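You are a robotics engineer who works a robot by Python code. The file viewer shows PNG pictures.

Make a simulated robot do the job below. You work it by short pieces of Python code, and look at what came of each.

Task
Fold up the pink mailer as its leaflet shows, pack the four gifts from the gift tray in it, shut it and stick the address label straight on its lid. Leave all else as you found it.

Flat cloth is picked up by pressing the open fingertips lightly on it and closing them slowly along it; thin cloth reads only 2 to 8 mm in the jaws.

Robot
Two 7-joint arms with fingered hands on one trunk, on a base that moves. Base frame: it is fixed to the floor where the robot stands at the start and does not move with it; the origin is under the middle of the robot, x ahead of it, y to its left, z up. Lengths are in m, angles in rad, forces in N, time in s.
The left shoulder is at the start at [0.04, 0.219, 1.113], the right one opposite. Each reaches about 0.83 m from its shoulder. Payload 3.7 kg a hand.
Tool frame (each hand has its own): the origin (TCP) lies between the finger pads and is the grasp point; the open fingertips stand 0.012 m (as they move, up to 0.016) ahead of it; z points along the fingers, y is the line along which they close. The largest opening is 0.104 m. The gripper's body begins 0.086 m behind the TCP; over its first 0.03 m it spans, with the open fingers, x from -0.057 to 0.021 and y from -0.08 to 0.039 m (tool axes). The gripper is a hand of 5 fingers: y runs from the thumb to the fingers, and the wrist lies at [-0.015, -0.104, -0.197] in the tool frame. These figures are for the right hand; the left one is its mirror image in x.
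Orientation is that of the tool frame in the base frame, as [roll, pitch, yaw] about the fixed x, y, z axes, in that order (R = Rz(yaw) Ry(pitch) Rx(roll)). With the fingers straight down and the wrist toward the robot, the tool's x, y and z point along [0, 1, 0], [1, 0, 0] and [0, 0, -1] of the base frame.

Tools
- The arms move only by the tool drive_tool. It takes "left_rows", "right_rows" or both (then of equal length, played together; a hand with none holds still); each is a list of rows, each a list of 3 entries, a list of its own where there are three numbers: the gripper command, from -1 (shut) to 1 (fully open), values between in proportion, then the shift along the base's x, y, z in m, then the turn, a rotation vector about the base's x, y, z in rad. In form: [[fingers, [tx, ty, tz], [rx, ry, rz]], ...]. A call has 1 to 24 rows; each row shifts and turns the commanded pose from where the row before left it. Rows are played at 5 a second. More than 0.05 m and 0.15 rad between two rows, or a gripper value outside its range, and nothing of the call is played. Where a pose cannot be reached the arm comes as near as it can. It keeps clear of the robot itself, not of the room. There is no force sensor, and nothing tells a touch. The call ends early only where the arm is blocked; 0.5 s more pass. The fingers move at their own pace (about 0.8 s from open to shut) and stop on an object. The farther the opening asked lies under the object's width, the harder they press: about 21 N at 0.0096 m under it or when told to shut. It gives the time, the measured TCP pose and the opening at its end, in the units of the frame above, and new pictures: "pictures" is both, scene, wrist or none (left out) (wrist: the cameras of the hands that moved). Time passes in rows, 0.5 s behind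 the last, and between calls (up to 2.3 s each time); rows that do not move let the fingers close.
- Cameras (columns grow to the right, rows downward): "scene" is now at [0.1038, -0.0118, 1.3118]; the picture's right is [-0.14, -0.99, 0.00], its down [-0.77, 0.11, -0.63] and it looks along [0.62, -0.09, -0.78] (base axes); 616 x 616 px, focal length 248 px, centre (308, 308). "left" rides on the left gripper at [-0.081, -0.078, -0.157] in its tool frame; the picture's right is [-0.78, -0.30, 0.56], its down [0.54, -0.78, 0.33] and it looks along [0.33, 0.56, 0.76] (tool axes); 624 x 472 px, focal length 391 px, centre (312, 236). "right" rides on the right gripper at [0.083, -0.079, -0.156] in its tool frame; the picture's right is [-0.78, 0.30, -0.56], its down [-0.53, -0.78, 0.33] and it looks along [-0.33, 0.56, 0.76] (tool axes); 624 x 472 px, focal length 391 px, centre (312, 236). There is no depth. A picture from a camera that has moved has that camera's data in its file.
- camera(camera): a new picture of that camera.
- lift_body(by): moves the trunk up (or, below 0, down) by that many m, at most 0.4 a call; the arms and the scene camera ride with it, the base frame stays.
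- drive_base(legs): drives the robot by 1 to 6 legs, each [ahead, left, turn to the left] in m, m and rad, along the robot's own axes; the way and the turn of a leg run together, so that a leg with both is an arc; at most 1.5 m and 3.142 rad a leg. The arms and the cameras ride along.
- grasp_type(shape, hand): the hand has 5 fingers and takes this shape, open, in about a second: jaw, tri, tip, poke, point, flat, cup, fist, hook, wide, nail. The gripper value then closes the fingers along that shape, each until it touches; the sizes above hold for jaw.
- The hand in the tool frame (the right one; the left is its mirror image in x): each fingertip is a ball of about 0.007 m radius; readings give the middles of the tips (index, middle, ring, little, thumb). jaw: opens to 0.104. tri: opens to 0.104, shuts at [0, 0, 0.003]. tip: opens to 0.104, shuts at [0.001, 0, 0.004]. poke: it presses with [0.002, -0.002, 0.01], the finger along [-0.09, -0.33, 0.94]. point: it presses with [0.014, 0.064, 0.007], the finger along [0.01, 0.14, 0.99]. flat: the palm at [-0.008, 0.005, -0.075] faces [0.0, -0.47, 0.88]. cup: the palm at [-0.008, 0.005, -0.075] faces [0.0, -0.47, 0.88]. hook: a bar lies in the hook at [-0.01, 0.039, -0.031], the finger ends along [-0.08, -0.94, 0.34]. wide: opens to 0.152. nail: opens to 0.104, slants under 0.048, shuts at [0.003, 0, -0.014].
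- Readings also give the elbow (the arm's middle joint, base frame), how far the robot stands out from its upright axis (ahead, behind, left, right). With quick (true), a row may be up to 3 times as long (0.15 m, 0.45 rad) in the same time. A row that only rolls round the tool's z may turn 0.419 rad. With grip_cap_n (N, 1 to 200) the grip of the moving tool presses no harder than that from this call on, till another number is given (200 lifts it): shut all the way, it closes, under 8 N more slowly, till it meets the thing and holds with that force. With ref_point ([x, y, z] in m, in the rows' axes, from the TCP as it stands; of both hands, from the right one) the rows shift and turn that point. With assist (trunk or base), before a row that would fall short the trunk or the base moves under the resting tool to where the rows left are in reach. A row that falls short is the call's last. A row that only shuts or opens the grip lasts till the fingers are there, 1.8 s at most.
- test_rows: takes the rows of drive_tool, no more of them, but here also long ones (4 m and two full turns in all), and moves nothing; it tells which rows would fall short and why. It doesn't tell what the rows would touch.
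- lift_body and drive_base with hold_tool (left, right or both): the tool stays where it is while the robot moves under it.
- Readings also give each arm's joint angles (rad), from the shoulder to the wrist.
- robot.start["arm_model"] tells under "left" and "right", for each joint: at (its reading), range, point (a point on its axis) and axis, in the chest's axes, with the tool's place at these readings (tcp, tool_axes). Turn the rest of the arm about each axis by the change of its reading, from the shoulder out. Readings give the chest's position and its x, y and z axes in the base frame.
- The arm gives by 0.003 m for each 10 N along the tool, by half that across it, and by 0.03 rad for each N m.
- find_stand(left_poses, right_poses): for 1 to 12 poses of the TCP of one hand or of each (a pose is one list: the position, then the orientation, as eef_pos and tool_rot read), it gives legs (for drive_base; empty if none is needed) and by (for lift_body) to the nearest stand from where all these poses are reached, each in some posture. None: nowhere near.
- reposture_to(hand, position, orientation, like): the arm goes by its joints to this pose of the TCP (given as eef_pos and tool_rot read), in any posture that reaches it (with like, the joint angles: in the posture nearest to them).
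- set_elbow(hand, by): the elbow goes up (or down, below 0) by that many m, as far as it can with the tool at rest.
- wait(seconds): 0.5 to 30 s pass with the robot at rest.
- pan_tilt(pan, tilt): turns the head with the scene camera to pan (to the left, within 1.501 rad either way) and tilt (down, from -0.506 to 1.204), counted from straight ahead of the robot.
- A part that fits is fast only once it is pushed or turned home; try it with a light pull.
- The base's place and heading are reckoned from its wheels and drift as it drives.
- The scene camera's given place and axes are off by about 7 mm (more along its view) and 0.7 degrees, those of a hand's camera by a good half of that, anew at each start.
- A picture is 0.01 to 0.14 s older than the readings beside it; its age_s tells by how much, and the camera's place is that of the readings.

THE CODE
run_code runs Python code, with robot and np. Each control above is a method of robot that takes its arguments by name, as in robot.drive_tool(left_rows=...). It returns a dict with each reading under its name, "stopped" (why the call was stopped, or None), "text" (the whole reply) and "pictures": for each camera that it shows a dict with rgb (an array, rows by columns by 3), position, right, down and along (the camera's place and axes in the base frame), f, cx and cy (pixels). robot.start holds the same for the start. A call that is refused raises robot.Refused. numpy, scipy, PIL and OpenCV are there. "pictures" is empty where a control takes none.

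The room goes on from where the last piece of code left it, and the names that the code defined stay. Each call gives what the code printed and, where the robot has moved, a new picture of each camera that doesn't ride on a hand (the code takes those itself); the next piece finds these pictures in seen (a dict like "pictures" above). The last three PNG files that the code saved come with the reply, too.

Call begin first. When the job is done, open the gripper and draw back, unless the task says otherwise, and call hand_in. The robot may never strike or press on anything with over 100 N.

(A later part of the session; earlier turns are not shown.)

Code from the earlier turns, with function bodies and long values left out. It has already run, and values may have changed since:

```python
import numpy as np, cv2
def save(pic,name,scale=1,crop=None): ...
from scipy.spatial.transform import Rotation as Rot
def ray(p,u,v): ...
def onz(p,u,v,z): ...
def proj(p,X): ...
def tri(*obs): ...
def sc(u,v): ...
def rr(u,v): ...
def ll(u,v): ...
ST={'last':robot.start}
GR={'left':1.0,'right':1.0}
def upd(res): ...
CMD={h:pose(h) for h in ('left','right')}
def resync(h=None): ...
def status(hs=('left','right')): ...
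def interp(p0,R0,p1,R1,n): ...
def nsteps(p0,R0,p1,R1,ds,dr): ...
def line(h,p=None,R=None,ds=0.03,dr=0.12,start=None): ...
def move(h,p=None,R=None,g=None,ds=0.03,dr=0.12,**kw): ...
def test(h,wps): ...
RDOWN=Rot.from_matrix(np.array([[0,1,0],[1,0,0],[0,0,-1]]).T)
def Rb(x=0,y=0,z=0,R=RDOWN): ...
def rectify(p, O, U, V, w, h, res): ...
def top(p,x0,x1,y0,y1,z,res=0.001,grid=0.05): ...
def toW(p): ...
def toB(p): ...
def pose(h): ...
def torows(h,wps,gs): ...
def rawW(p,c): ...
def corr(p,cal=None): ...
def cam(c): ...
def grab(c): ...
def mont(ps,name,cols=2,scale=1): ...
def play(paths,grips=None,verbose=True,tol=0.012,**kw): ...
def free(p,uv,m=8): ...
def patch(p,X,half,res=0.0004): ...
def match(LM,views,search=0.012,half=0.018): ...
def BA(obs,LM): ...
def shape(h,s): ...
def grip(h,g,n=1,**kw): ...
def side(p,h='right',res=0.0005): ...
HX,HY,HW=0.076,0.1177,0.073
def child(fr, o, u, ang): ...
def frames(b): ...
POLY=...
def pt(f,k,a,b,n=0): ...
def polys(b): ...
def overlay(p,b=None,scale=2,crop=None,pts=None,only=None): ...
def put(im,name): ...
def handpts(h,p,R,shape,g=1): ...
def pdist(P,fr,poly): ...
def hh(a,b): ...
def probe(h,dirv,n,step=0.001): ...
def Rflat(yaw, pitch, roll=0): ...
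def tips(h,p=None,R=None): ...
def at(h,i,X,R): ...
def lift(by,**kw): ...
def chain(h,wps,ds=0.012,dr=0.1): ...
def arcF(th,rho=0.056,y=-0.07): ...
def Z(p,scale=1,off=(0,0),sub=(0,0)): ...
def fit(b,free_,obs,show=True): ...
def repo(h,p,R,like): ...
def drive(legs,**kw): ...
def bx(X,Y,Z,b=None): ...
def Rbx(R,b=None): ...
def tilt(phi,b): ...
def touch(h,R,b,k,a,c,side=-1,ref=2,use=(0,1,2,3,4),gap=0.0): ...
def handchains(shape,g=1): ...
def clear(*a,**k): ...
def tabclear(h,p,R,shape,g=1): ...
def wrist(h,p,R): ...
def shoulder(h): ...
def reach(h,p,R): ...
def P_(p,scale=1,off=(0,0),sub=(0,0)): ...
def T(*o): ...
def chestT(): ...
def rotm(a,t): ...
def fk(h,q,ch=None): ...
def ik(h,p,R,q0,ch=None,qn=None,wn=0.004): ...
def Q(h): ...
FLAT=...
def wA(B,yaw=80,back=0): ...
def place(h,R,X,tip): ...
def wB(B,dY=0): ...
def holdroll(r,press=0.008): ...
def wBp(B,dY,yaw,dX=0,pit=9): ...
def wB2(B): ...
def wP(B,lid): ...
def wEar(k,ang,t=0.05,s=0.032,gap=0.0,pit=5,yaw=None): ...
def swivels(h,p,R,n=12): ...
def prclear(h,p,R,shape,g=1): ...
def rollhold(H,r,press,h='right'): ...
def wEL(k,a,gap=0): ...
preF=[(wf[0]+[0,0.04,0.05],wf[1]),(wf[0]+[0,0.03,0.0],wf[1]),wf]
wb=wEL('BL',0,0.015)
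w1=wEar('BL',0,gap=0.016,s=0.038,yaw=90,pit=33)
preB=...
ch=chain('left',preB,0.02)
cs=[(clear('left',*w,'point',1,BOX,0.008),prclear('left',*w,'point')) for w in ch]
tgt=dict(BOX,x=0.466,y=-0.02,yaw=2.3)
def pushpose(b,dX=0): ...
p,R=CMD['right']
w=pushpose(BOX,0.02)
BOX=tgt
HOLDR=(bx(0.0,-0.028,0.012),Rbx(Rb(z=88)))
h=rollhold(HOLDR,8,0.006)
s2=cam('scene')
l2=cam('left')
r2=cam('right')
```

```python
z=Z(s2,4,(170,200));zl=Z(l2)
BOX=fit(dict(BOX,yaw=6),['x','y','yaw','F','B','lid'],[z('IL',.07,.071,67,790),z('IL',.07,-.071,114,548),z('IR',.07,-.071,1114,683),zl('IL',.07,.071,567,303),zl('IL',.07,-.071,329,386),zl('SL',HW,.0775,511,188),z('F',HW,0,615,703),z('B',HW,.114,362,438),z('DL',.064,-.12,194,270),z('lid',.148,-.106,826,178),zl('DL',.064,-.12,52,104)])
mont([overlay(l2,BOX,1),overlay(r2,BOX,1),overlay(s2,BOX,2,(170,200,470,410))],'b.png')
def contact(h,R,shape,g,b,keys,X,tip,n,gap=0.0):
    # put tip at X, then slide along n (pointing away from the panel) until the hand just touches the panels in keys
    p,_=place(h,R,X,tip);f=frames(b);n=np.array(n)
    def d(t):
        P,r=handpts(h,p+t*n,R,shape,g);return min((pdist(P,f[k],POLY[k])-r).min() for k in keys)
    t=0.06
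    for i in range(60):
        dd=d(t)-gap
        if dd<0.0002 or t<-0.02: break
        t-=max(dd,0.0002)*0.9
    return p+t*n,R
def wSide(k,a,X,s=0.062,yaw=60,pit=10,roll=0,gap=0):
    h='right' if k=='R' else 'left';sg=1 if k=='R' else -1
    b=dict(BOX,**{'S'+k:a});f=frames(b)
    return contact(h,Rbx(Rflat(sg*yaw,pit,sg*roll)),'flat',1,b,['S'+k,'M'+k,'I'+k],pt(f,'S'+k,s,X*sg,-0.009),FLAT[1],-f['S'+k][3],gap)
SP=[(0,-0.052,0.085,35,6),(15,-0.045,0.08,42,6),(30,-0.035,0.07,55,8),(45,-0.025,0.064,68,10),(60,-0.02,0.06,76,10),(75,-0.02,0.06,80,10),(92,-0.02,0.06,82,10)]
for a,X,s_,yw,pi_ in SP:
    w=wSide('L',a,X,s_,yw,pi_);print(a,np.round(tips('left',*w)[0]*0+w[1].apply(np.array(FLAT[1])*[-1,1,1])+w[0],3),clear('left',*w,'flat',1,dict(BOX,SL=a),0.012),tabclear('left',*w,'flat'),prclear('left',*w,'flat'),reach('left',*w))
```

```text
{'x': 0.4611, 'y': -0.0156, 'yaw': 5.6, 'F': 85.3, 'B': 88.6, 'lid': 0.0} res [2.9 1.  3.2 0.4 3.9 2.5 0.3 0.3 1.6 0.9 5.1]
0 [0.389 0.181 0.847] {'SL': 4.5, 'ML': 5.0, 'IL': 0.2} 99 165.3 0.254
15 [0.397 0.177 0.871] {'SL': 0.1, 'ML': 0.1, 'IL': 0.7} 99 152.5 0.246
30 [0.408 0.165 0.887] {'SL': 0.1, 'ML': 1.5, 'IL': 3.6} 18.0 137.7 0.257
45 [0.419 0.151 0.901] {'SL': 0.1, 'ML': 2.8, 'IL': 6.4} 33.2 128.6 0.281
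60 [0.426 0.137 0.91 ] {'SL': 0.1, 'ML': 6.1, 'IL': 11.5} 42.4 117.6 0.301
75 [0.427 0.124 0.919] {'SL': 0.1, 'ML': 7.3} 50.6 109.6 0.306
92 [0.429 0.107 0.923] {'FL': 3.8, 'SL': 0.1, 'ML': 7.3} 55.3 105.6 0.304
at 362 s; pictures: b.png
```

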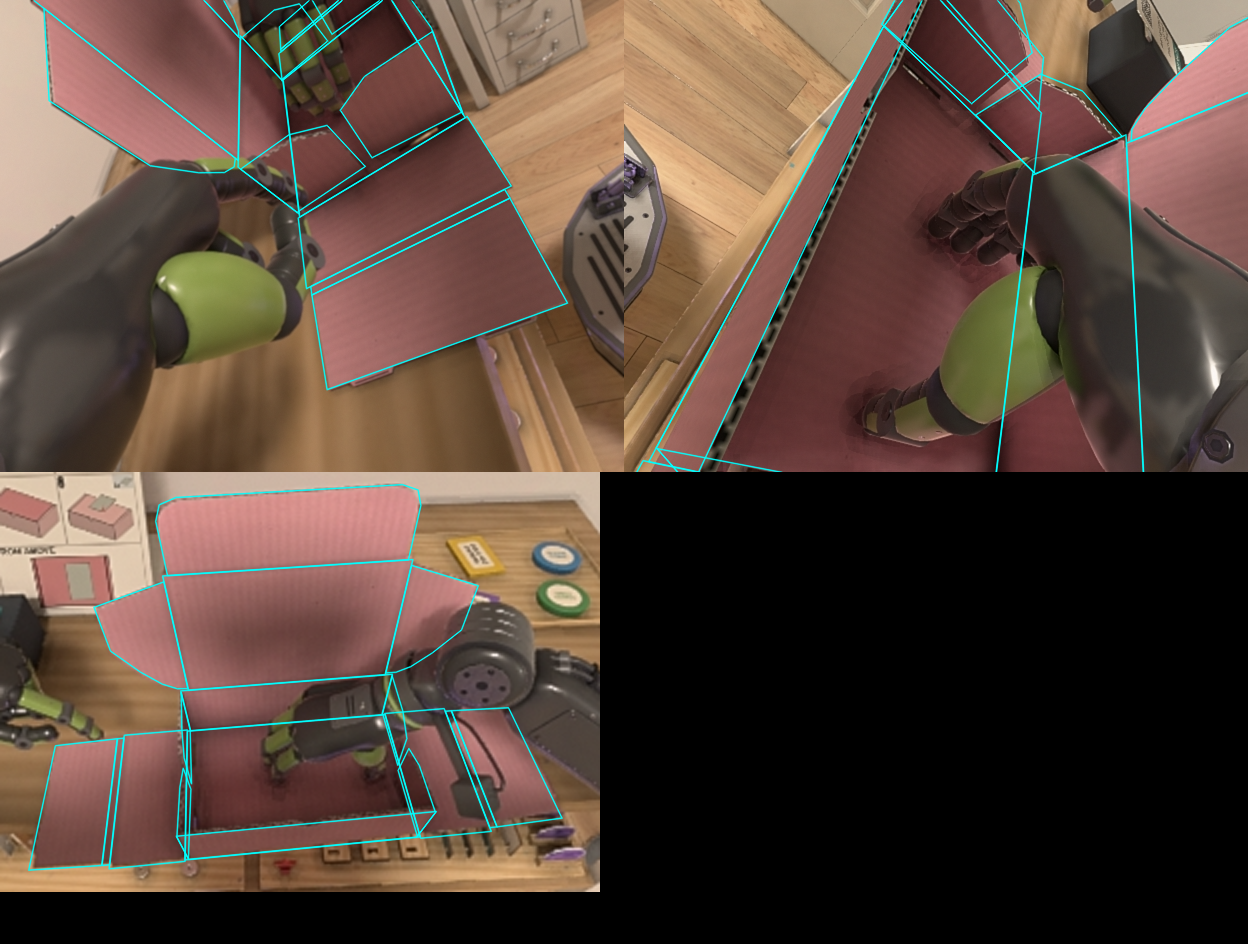

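```python
move('right',CMD['right'][0]+[0,0,0.02],ds=0.008)
move('left',[0.42,0.29,0.97],Rflat(-65,15))
drive([[-0.08,0,0]],hold_tool='both');status()
shape('left','flat');grip('left',1)
HOLDR=(bx(0.004,-0.022,0.012),Rbx(Rb(z=88)));h=rollhold(HOLDR,8,0.007)
play({'right':chain('right',[(h[0]+[0,0,0.012],h[1])],0.012)});move('right',*h,ds=0.005)
s2=cam('scene');r2=cam('right');l2=cam('left')
mont([overlay(l2,BOX,1),overlay(r2,BOX,1),overlay(s2,BOX,2,(170,170,470,400))],'b.png')
```

```text
right pos [ 0.465  -0.0491  0.8905] err mm [-1.5 -1.1  1.1] rot err [-0.003  0.001  0.001] open 0.084 q [0.74, 0.62, -0.82, 2.17, 1.22, -1.4, -0.43]
left pos [0.4178 0.2907 0.9703] err mm [-2.2  0.7  0.3] rot err [-0.002 -0.009 -0.   ] open 0.096 q [1.6, 1.8, -1.67, 2.2, 2.3, -0.89, -1.04]
base [0.0254 0.0012 0.    ] 0.004 None [0.492, 0.353, 0.599, 0.441]
left pos [0.421  0.2915 0.9688] err mm [0. 0. 0.] rot err [0. 0. 0.] open 0.096 q [1.58, 1.54, -1.64, 1.95, 2.32, -0.88, -1.04]
right pos [ 0.4671 -0.0476  0.8899] err mm [0. 0. 0.] rot err [0. 0. 0.] open 0.084 q [0.86, 0.53, -0.82, 1.86, 1.29, -1.4, -0.62]
flat 0.096 [[-0.0123, 0.0936, -0.0218], [0.0094, 0.0975, -0.0121], [0.0316, 0.0886, -0.0153], [0.0561, 0.0652, -0.0273], [-0.0408, 0.0557, -0.0462]] [0.4205 0.2903 0.97  ]
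grip 1 0.0 [[-0.0122, 0.0954, -0.0241], [0.0098, 0.1065, -0.0203], [0.0333, 0.0979, -0.0239], [0.0541, 0.0731, -0.0337], [-0.0401, 0.0561, -0.0466]]
right pos [ 0.4666 -0.0378  0.8799] err mm [ 0.  -0.7 -0.5] rot err [ 0.004  0.003 -0.004] open 0.084 q [0.83, 0.51, -0.84, 1.82, 1.29, -1.38, -0.69]
right pos [ 0.467  -0.0369  0.8739] err mm [0.3 0.2 5.5] rot err [ 0.014 -0.002 -0.002] open 0.08 q [0.82, 0.51, -0.84, 1.81, 1.28, -1.36, -0.7]
at 370 s; pictures: scene, b.png
```

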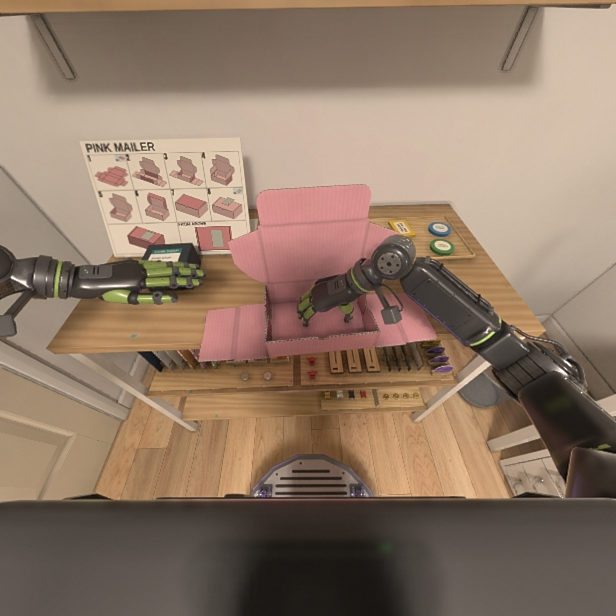

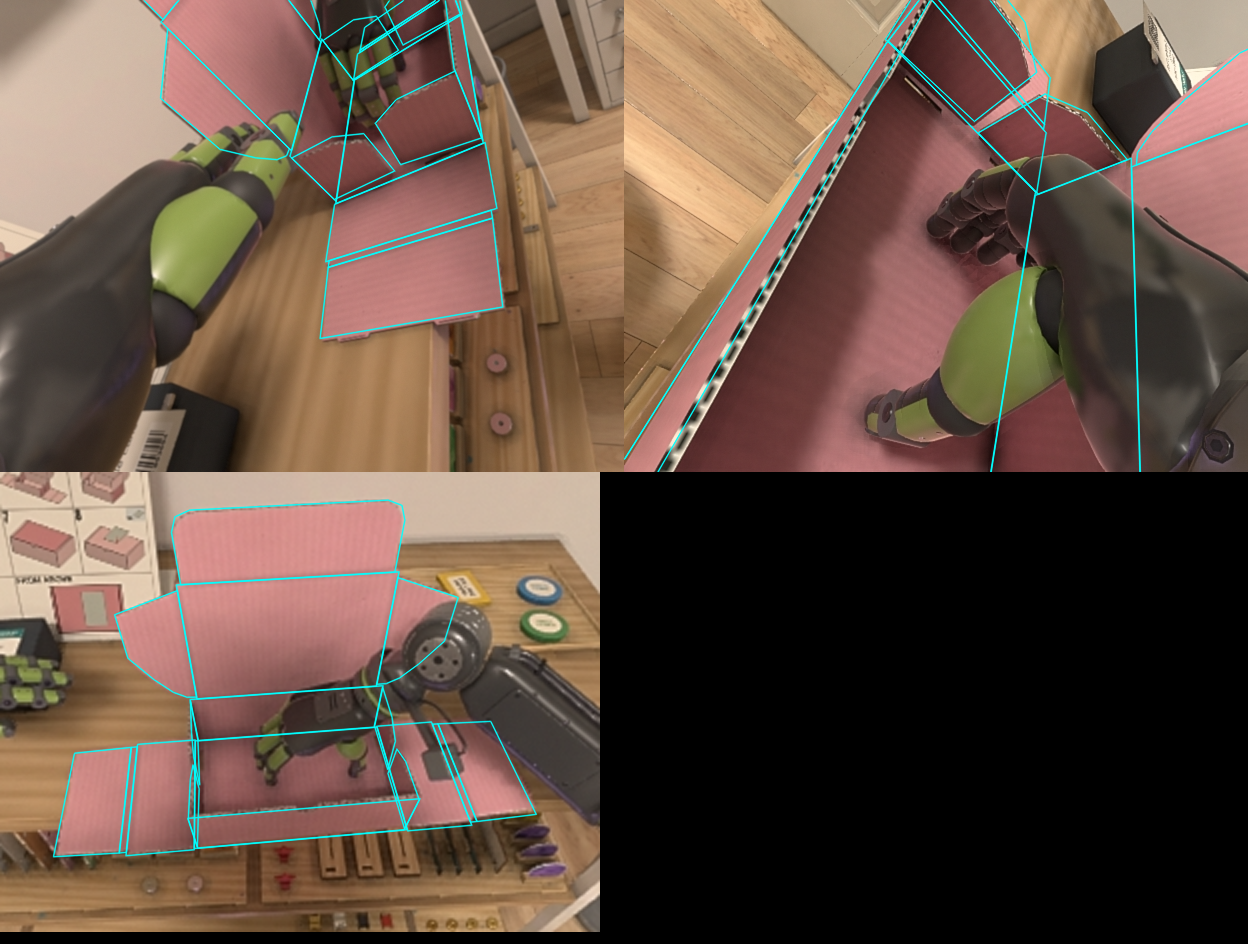

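```python
SPa=np.array(SP)
def wS(k,a,gap=0): return wSide(k,a,*[np.interp(a,SPa[:,0],SPa[:,i]) for i in range(1,5)],gap=gap)
w0=wS('L',0,0.008)
preS=[(w0[0]+[-0.03,0.08,0.09],Rbx(Rflat(-50,10))),(w0[0]+[-0.045,0.03,0.0],w0[1]),w0]
WS=[wS('L',a) for a in range(0,91,5)]+[wS('L',93)]
ch=chain('left',preS,0.02)
print([clear('left',*w,'flat',1,BOX,0.006) for w in ch],[tabclear('left',*w,'flat') for w in WS])
r_=test('left',preS+WS)
if 'every row' in r_['text']:
    play({'left':ch});play({'left':chain('left',WS[:10],0.008)});status(('right',))
    b=dict(BOX,SL=45);mont([overlay(cam('left'),b,1),overlay(cam('right'),b,1),overlay(cam('scene'),b,2,(170,170,470,400))],'b.png')
```

```text
[{}, {}, {}, {}, {}, {}, {}, {}, {}, {}, {}, {}, {}, {}, {}, {}, {}, {}] [99, 99, 99, 99, 99, 12.7, 18.0, 23.6, 28.8, 33.2, 37.2, 40.0, 42.4, 45.5, 48.3, 50.6, 52.5, 54.0, 55.0, 55.4]
every row is in reach
left fingertips at the last pose, as now bent (base frame): [[0.497, -0.163, 0.926], [0.521, -0.165, 0.926], [0.54, -0.149, 0.926], [0.551, -0.116, 0.926], [0.454, -0.131, 0.932]]
left pos [0.3068 0.2146 0.7779] err mm [-1.3  0.3  2. ] rot err [ 0.004 -0.     0.007] open 0.0 q [-0.75, 0.21, 0.28, 2.33, 1.11, -0.76, -0.9]
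left pos [0.3663 0.2283 0.8471] err mm [-1.2  1.2  2.8] rot err [ 0.005 -0.005  0.001] open 0.0962 q [-0.27, 0.73, 0.22, 2.13, 1.57, -1.17, -0.92]
right pos [ 0.4662 -0.0368  0.8743] err mm [-0.5  0.3  5.9] rot err [ 0.013 -0.003 -0.004] open 0.081 q [0.82, 0.5, -0.84, 1.81, 1.28, -1.36, -0.7]
at 381 s; pictures: scene, b.png
```

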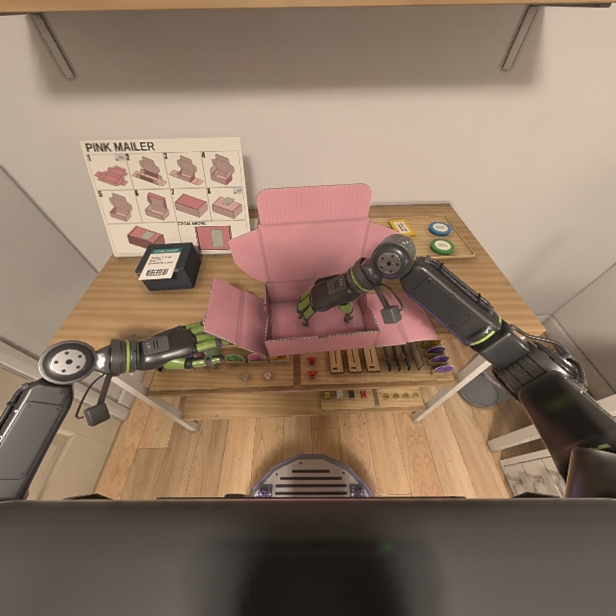

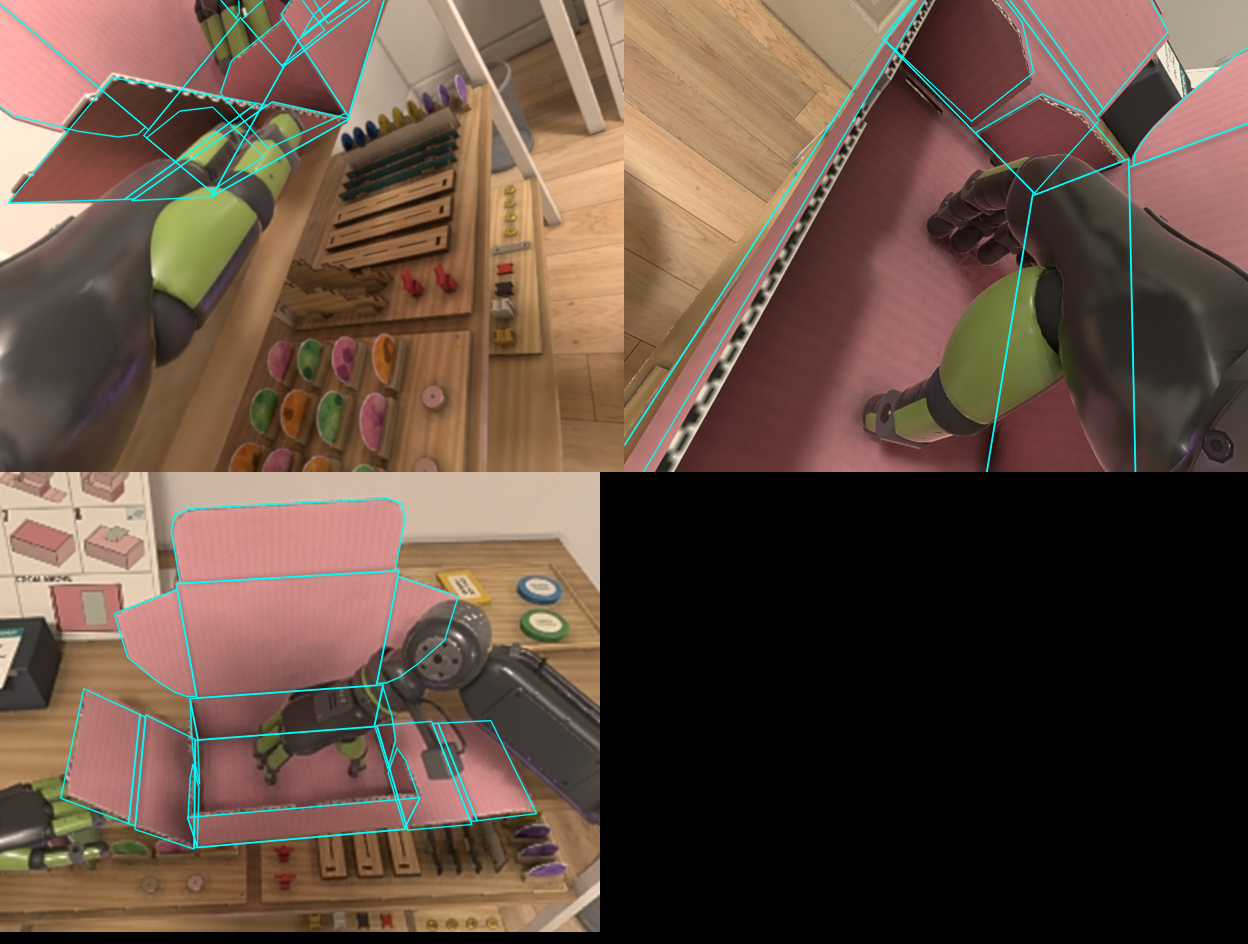

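```python
play({'left':chain('left',WS[10:17],0.006)})
b=dict(BOX,SL=80);i1=[overlay(cam('right'),b,1),overlay(cam('scene'),None,4,(200,240,356,358))]
play({'left':chain('left',WS[17:],0.004)+[WS[-1]]*10});status(('right',))
b=dict(BOX,SL=90);mont(i1+[overlay(cam('right'),b,1),overlay(cam('scene'),None,4,(200,240,356,358))],'b.png')
```

```text
left pos [0.3918 0.2041 0.8643] err mm [-1.8 -0.2  0.7] rot err [-0.001  0.004  0.   ] open 0.0 q [0.03, 0.76, 0.01, 2.0, 1.67, -1.31, -0.98]
left pos [0.3958 0.1913 0.8672] err mm [-1.2 -0.5  0.7] rot err [-0.009 -0.001  0.003] open 0.0 q [0.07, 0.74, -0.03, 1.99, 1.66, -1.32, -0.97]
right pos [ 0.4663 -0.0372  0.8744] err mm [-0.3 -0.1  6. ] rot err [ 0.014 -0.005 -0.003] open 0.0816 q [0.82, 0.51, -0.84, 1.81, 1.29, -1.36, -0.71]
at 388 s; pictures: scene, b.png
```

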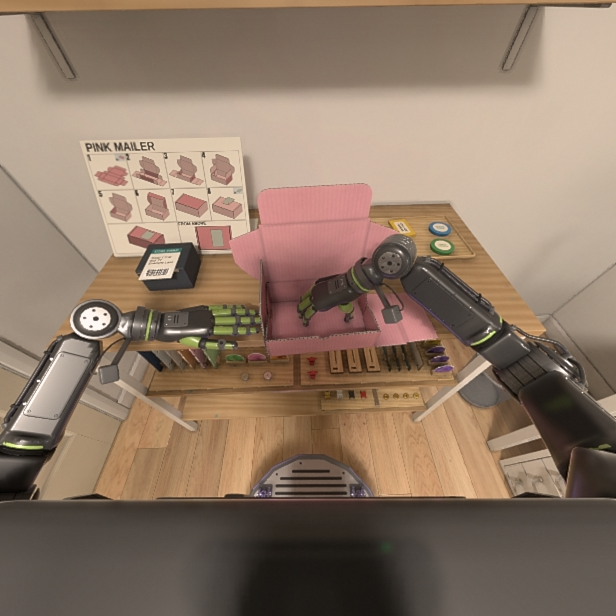

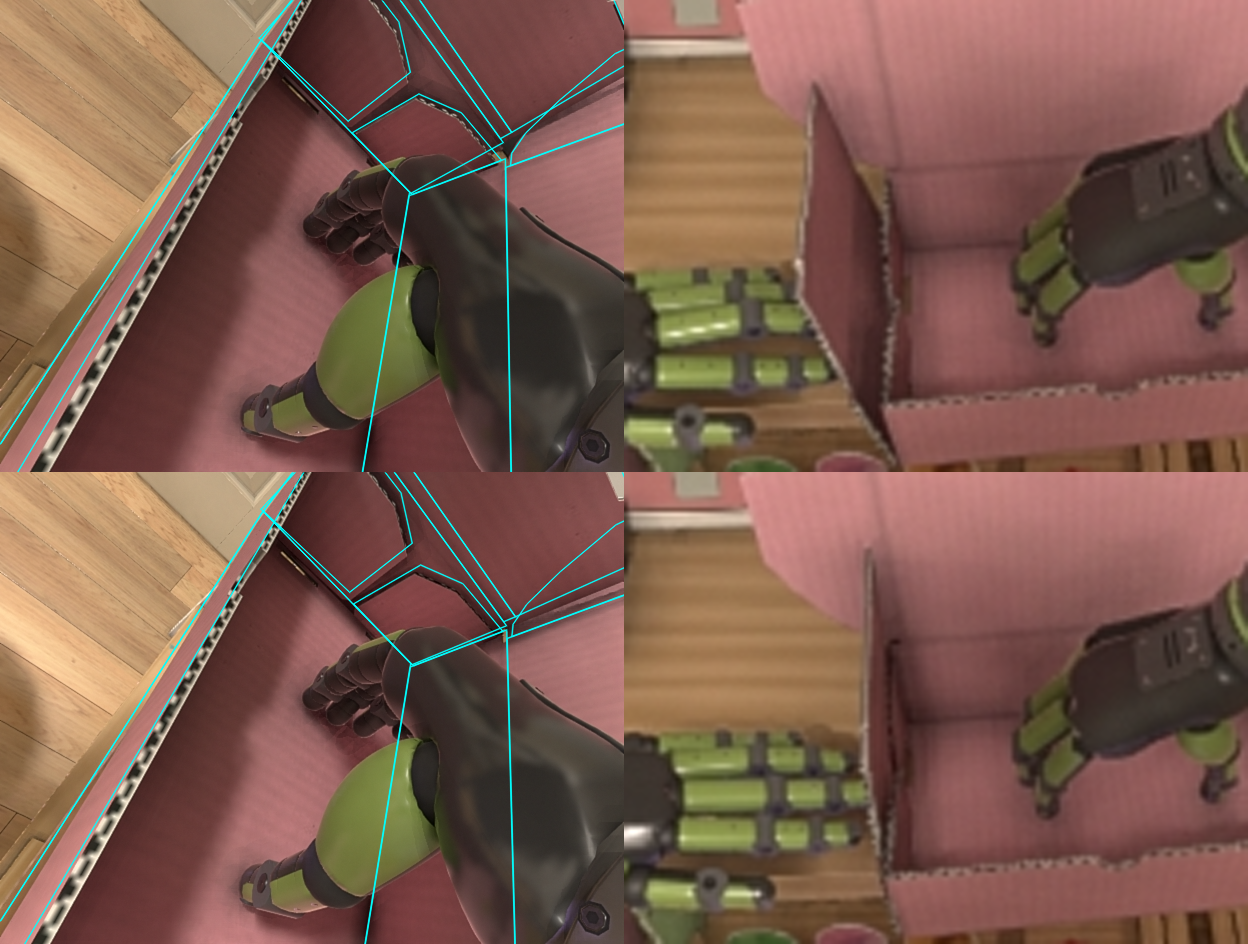

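```python
play({'left':chain('left',[wS('L',a) for a in (85,75,65,55)]+[(wS('L',55)[0]+[0,0.07,0.0],wS('L',55)[1]),(np.array([0.40,0.33,0.98]),Rbx(Rb(z=-90,y=0)*Rot.from_euler('x',-35,degrees=True)))],0.015)})
shape('left','jaw')
move('right',CMD['right'][0]+[0,0,0.016],ds=0.008)
HOLDR=(bx(0.0,-0.048,0.012),Rbx(Rb(z=88)));h=rollhold(HOLDR,5,0.007)
play({'right':chain('right',[(h[0]+[0,0,0.014],h[1])]*3,0.01)+[(h[0]+[0,0,0.014],h[1])]*3},{'right':0.2});move('right',*h,ds=0.005)
s2=cam('scene');r2=cam('right');l2=cam('left');b=dict(BOX,SL=62)
mont([overlay(l2,b,1),overlay(r2,b,1),overlay(s2,b,2,(170,170,470,400))],'b.png')
def Rside(k,tau): # jaw across the side wall, thumb outside and lower by tau
    sg=1 if k=='L' else -1
    return Rbx(Rot.from_euler('z',-90*sg,degrees=True)*Rot.from_euler('y',-tau,degrees=True)*RDOWN)
def wRoll(k,phi,S=90,r=0.052,gapT=0.002,gap=0.0,X0=-0.012):
    sg=1 if k=='L' else -1
    b=dict(BOX,**{'S'+k:S,'M'+k:phi/2,'I'+k:phi/2});f=frames(b)
    tau=np.interp(phi,[0,60,90,110,135,160],[40,30,25,15,5,0]);R=Rside(k,tau)
    F=pt(f,'I'+k,r,-X0*sg,-0.009-gap);u=sg*Rot.from_euler('z',-BOX['yaw'],degrees=True).apply(F-bx(0,0,0))[1]
    D=(0.1177+0.009+gapT-u)/np.cos(np.radians(tau))
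    if phi<90: D=0.079
    return F-R.apply([0,D/2,0.004]),R,(D/2-0.0335)/0.026,b
for phi in (0,30,60,90,110,135,160,180):
    p,R,g,b=wRoll('L',phi);print(phi,np.round(p,3),round(g,2),clear('left',p,R,'jaw',g,b,0.01),hh(('left',p,R,'jaw',g),('right',*h,'jaw',.2)),clear('right',*rollhold(HOLDR,5,0),'jaw',.2,b,0.015),reach('left',p,R))
```

```text
left pos [0.4006 0.3293 0.9818] err mm [ 0.6 -0.7  1.8] rot err [-0.004 -0.002  0.003] open 0.0 q [0.23, 0.94, 0.2, 1.58, 2.2, -1.71, -1.19]
jaw 0.0997 [[-0.0063, 0.0599, 0.0017], [0.0107, 0.0621, 0.0037], [0.0276, 0.0638, -0.0012], [0.0447, 0.0599, -0.0216], [-0.0094, -0.0519, 0.0038]] [0.3985 0.3312 0.9812]
right pos [ 0.4663 -0.0381  0.8841] err mm [-0.3 -1.  -0.3] rot err [ 0.002 -0.002 -0.005] open 0.0812 q [0.85, 0.5, -0.84, 1.82, 1.29, -1.38, -0.68]
right pos [ 0.4649 -0.0636  0.882 ] err mm [-0.5 -0.3 -0.2] rot err [ 0.004 -0.005 -0.003] open 0.0612 q [0.83, 0.56, -0.81, 1.8, 1.37, -1.41, -0.72]
right pos [ 0.4653 -0.0621  0.8731] err mm [-0.1  1.3  4.9] rot err [ 0.011 -0.001 -0.002] open 0.0605 q [0.82, 0.55, -0.81, 1.79, 1.36, -1.4, -0.74]
0 [0.433 0.142 0.973] 0.23 {'IL': -0.6} 135.6 {'base': 0.7, 'FR': 10.0, 'BR': 14.2} 0.4
30 [0.436 0.115 0.973] 0.23 {'IL': 0.4} 110.1 {'base': 0.7, 'FR': 10.0, 'BR': 14.2} 0.39
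60 [0.438 0.092 0.96 ] 0.23 {'IL': 0.0} 81.0 {'base': 0.7, 'FR': 10.0, 'BR': 14.2} 0.386
90 [0.44  0.079 0.938] 0.16 {'FL': 7.7, 'SL': 1.6, 'IL': -0.4} 56.0 {'base': 0.7, 'FR': 10.0, 'BR': 14.2} 0.386
110 [0.44  0.078 0.926] 0.09 {'FL': 7.4, 'SL': 1.3, 'IL': -0.5} 45.0 {'base': 0.7, 'FR': 10.0, 'BR': 14.2} 0.384
135 [0.439 0.081 0.91 ] -0.11 {'FL': 7.0, 'SL': 0.9, 'IL': -0.9} 37.3 {'base': 0.7, 'FR': 10.0, 'BR': 14.2} 0.386
160 [0.439 0.089 0.896] -0.43 {'FL': 6.4, 'SL': 0.4, 'IL': -1.5} 43.6 {'base': 0.7, 'FR': 10.0, 'BR': 14.2} 0.388
180 [0.438 0.098 0.888] -0.76 {'FL': 1.6, 'BL': 1.5, 'SL': -0.1, 'IL': -2.1} 56.0 {'base': 0.7, 'FR': 10.0, 'BR': 14.2} 0.388
at 396 s; pictures: scene, b.png
```

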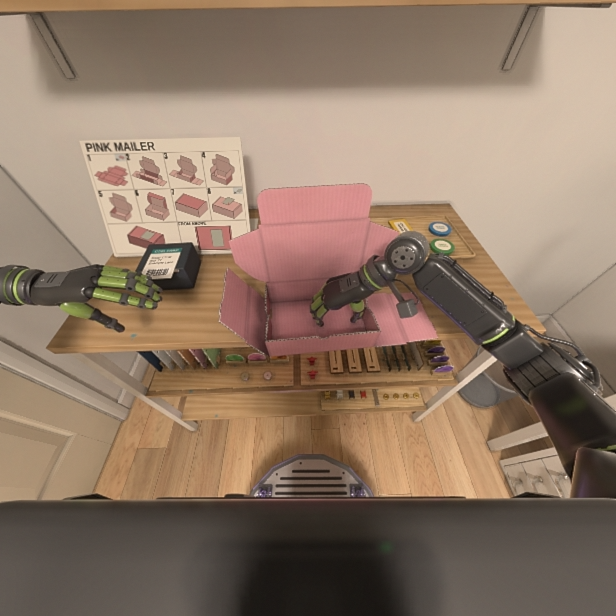

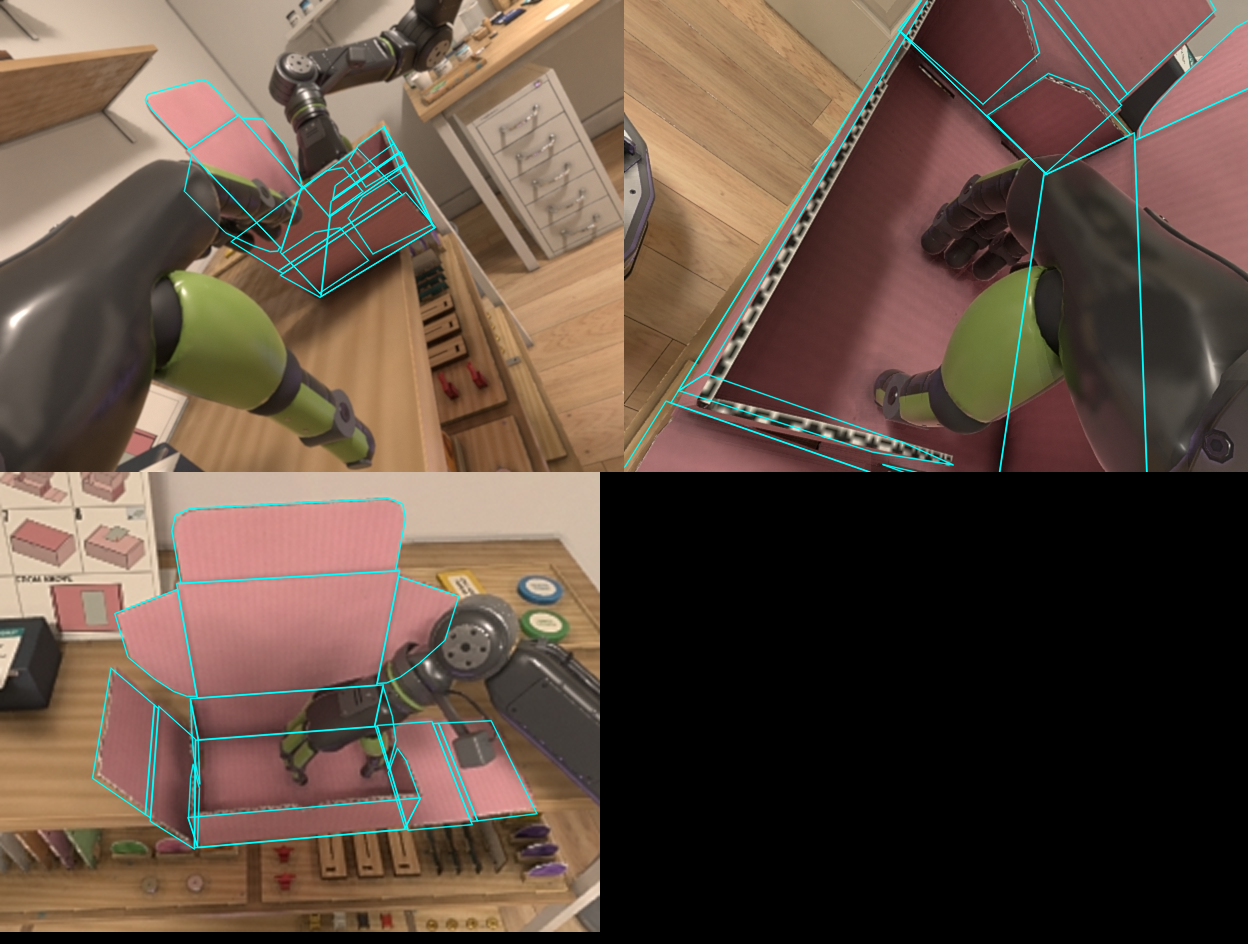

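```python
def rollpath(h,items,ds=0.006):
    wps=[];gs=[];s=CMD[h];g0=GR[h]
    for p,R,g in items:
        seg=line(h,p,R,ds,0.08,start=s);wps+=seg;gs+=list(np.linspace(g0,g,len(seg)+1)[1:]);s=(p,R);g0=g
    return {h:wps},{h:gs}
p0,R0_,g0,b0=wRoll('L',0,S=63,gap=0.022)
print(clear('left',p0,R0_,'jaw',g0,b0,0.02),tabclear('left',p0,R0_,'jaw',g0),prclear('left',p0,R0_,'jaw',g0),np.round(p0,3))
items=[wRoll('L',ph,S=S_)[:3] for ph,S_ in[(0,63),(10,72),(20,82),(30,90),(45,90),(60,90),(75,90),(90,90)]]
r_=test('left',[(p0+[0,0.04,0.0],R0_),(p0,R0_)]+[i[:2] for i in items]+[wRoll('L',ph)[:2] for ph in (110,135,160,180)])
if 'every row' in r_['text']:
    play(*rollpath('left',[(p0+[0,0.04,0],R0_,g0),(p0,R0_,g0)],0.02))
    play(*rollpath('left',items[:5]));b=wRoll('L',45)[3];i1=[overlay(cam('right'),b,1),overlay(cam('scene'),b,4,(200,240,356,358))]
    play(*rollpath('left',items[5:]));status(('right',));b=wRoll('L',90)[3]
    mont(i1+[overlay(cam('left'),b,1),overlay(cam('right'),b,1)],'b.png')
```

```text
{'IL': 13.7} 49.5 83.5 [0.426 0.22  0.945]
every row is in reach
left fingertips at the last pose, as now bent (base frame): [[0.538, -0.231, 0.886], [0.555, -0.227, 0.885], [0.572, -0.225, 0.889], [0.586, -0.219, 0.909], [0.518, -0.115, 0.888]]
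left pos [0.4254 0.2211 0.9453] err mm [-0.3  0.7  0.6] rot err [-0.003  0.003 -0.001] open 0.0645 q [0.26, 0.74, 0.03, 1.71, 2.06, -1.5, -1.16]
left pos [0.4365 0.1015 0.97  ] err mm [-0.8 -1.   1.8] rot err [-0.004  0.002  0.005] open 0.064 q [0.48, 0.63, -0.26, 1.92, 1.77, -1.32, -0.81]
left pos [0.4393 0.0773 0.9381] err mm [-0.4 -1.7  0.1] rot err [-0.008 -0.002 -0.003] open 0.0607 q [0.54, 0.59, -0.39, 1.92, 1.62, -1.32, -0.74]
right pos [ 0.4662 -0.0622  0.8759] err mm [0.8 1.2 7.7] rot err [ 0.009 -0.003 -0.003] open 0.062 q [0.82, 0.55, -0.81, 1.79, 1.36, -1.4, -0.74]
at 407 s; pictures: scene, b.png
```

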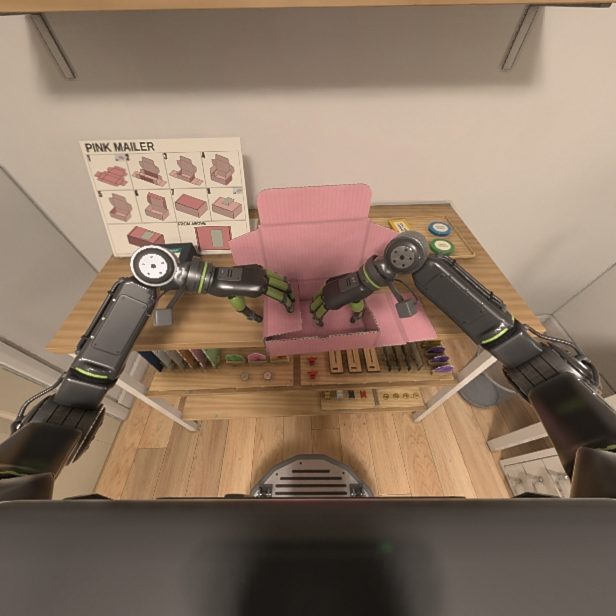

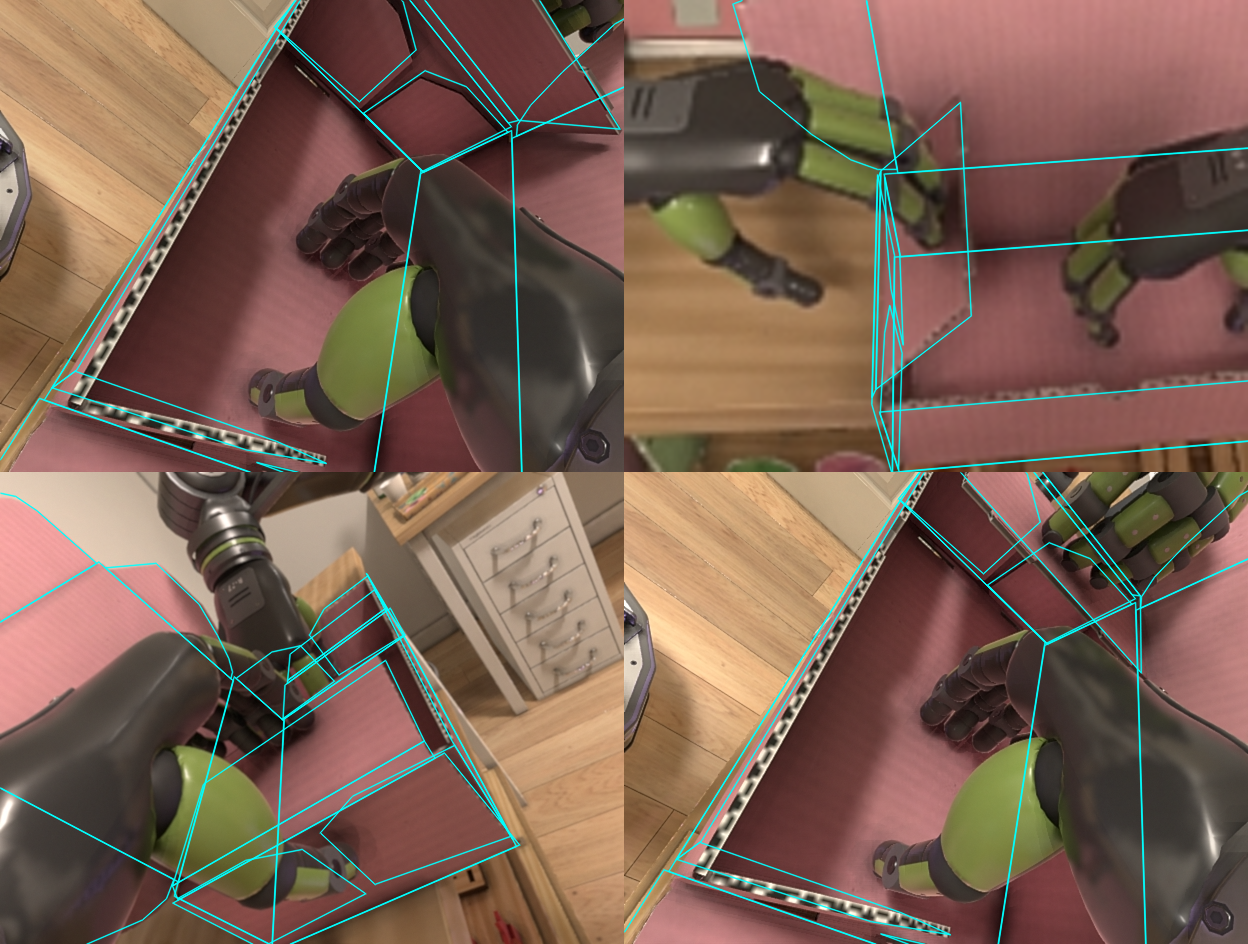

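```python
play(*rollpath('left',[wRoll('L',ph)[:3] for ph in (100,110,122,135)],0.004));b=wRoll('L',135)[3];print(ST['last']['left_fingertips'])
i1=[overlay(cam('left'),b,1),overlay(cam('right'),b,1)]
play(*rollpath('left',[wRoll('L',ph)[:3] for ph in (147,160)],0.004));status(('right',));b=wRoll('L',160)[3];print(ST['last']['left_fingertips'])
mont(i1+[overlay(cam('left'),b,1),overlay(cam('right'),None,1)],'b.png')
```

```text
left pos [0.4398 0.0802 0.9118] err mm [ 0.3 -1.1  2. ] rot err [-0.006 -0.003  0.006] open 0.0425 q [0.72, 0.57, -0.61, 1.92, 1.39, -1.48, -0.54]
[[-0.0059, 0.0297, 0.0046], [0.0113, 0.0303, 0.0038], [0.0274, 0.0262, 0.0002], [0.0427, 0.0271, -0.0117], [0.0001, -0.0271, 0.0035]]
left pos [0.4391 0.0886 0.8976] err mm [ 0.4 -0.5  2.1] rot err [-0.002 -0.     0.003] open 0.0323 q [0.74, 0.57, -0.66, 1.91, 1.34, -1.52, -0.53]
right pos [ 0.4662 -0.0624  0.8759] err mm [0.7 1.  7.7] rot err [ 0.009 -0.003 -0.003] open 0.062 q [0.82, 0.55, -0.81, 1.79, 1.36, -1.4, -0.74]
[[-0.0056, 0.0225, 0.003], [0.011, 0.0245, 0.0032], [0.0274, 0.0262, 0.0002], [0.0419, 0.022, -0.0124], [-0.0007, -0.0192, 0.0016]]
at 411 s; pictures: scene, b.png
```

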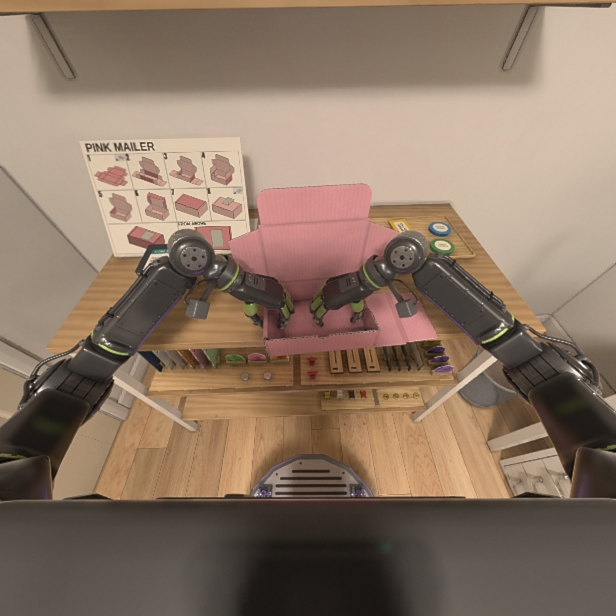

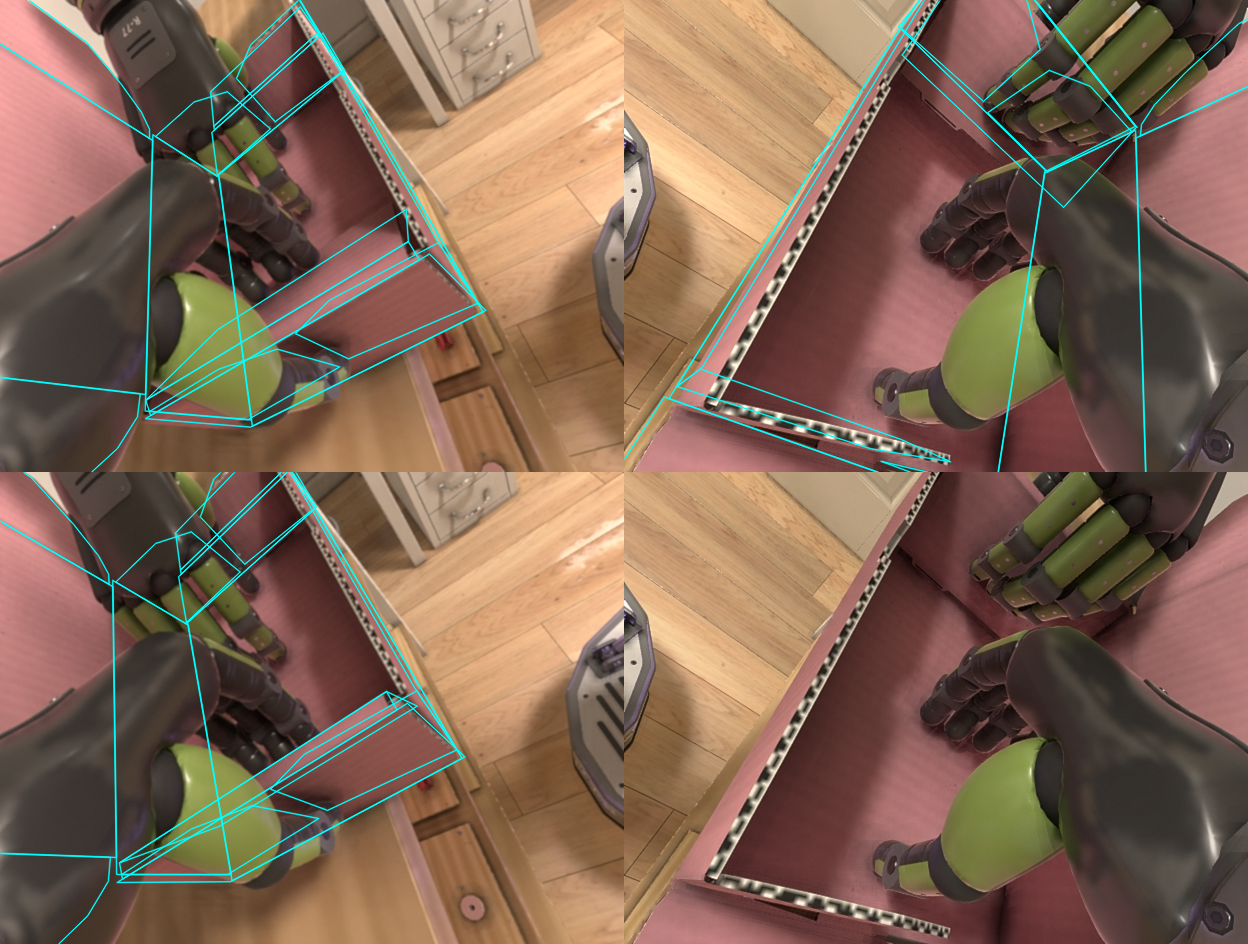

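```python
it=[wRoll('L',170,r=0.054)[:3],wRoll('L',180,r=0.056,gapT=0)[:3]]
play(*rollpath('left',it,0.003));print(ST['last']['left_fingertips']);r1=cam('right')
grip('left',-1,3);status();r2=cam('right');l2=cam('left')
mont([overlay(r1,None,2,(250,0,562,236)),overlay(r2,None,2,(250,0,562,236)),overlay(l2,None,1),overlay(cam('scene'),None,4,(220,260,376,378))],'b.png')
```

```text
left pos [0.4386 0.0936 0.8932] err mm [ 0.7 -3.   9.2] rot err [-0.013 -0.004  0.002] open 0.0256 q [0.72, 0.59, -0.65, 1.92, 1.34, -1.5, -0.56]
[[-0.0054, 0.0195, 0.0032], [0.0109, 0.0203, 0.0029], [0.028, 0.02, -0.0012], [0.0427, 0.0196, -0.0126], [-0.0001, -0.0127, 0.001]]
grip -1 0.0256 [[-0.0054, 0.0195, 0.0032], [0.0109, 0.0203, 0.0029], [0.028, 0.02, -0.0012], [0.0427, 0.0196, -0.0126], [-0.0001, -0.0127, 0.001]]
left pos [0.4386 0.0936 0.8932] err mm [ 0.7 -3.   9.2] rot err [-0.013 -0.005  0.002] open 0.0256 q [0.72, 0.59, -0.65, 1.92, 1.35, -1.5, -0.56]
right pos [ 0.4654 -0.0618  0.8756] err mm [-0.   1.6  7.4] rot err [ 0.005 -0.006 -0.004] open 0.0618 q [0.82, 0.55, -0.81, 1.79, 1.36, -1.4, -0.74]
at 413 s; pictures: scene, b.png
```

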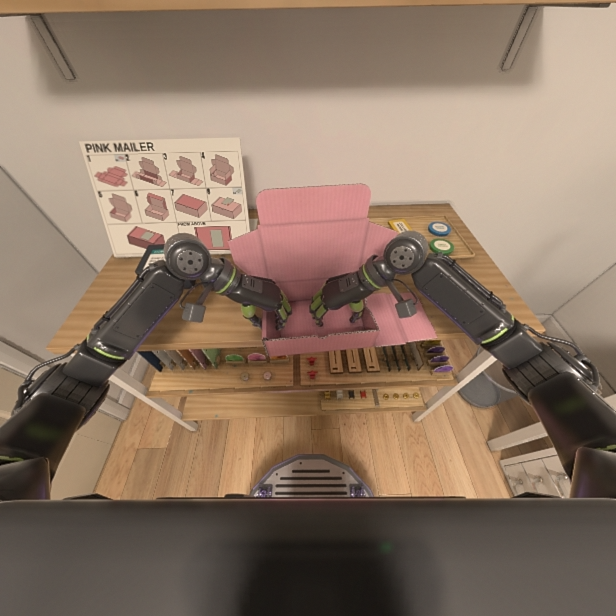

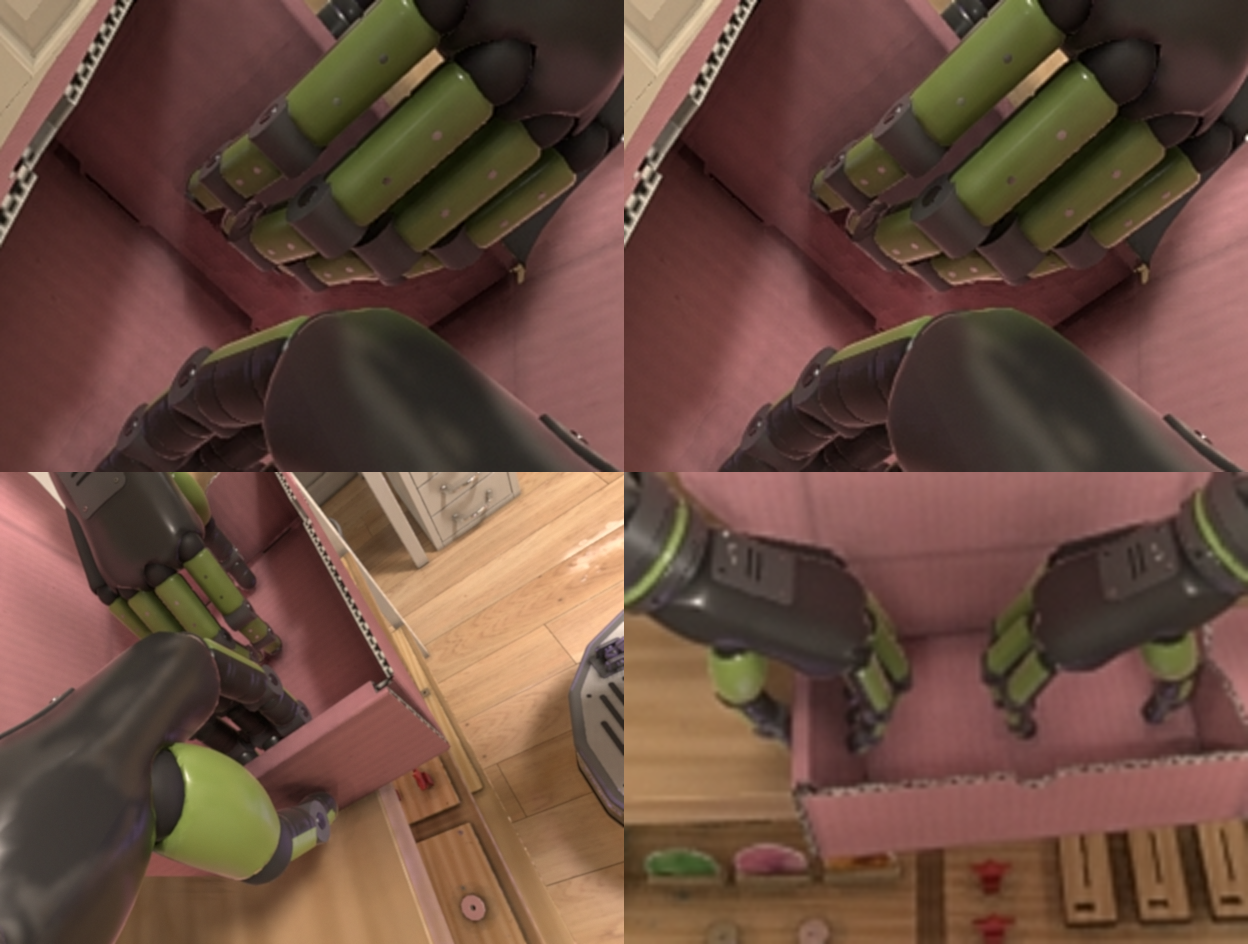

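```python
p,R=CMD['left'];move('left',p+[0,-0.002,0.009],ds=0.004);print(ST['last']['left_fingertips']);r1=cam('right')
grip('left',-0.2,3);status();r2=cam('right');l2=cam('left')
b=wRoll('L',165)[3]
mont([overlay(r1,None,2,(250,0,562,236)),overlay(r2,None,2,(250,0,562,236)),overlay(l2,None,1),overlay(r2,b,2,(250,0,562,236),only=['IL','base','SL','ML'])],'b.png')
```

```text
left pos [0.4375 0.093  0.895 ] err mm [-0.4 -1.7  2. ] rot err [-0.004  0.002  0.001] open 0.0244 q [0.73, 0.58, -0.65, 1.92, 1.34, -1.52, -0.54]
[[-0.0065, 0.0187, 0.0028], [0.0109, 0.0203, 0.0029], [0.028, 0.02, -0.0012], [0.0427, 0.0196, -0.0126], [-0.0001, -0.0127, 0.001]]
grip -0.2 0.0432 [[-0.0061, 0.029, 0.0049], [0.0109, 0.028, 0.0043], [0.0271, 0.0278, -0.0001], [0.0428, 0.0297, -0.0122], [-0.0002, -0.0295, 0.0029]]
left pos [0.4394 0.0923 0.8954] err mm [ 1.5 -2.3  2.4] rot err [-0.002 -0.     0.001] open 0.0432 q [0.73, 0.58, -0.65, 1.92, 1.34, -1.52, -0.54]
right pos [ 0.4657 -0.0613  0.8756] err mm [0.3 2.1 7.4] rot err [ 0.007 -0.003 -0.003] open 0.0617 q [0.82, 0.55, -0.81, 1.79, 1.36, -1.4, -0.74]
at 416 s; pictures: scene, b.png
```

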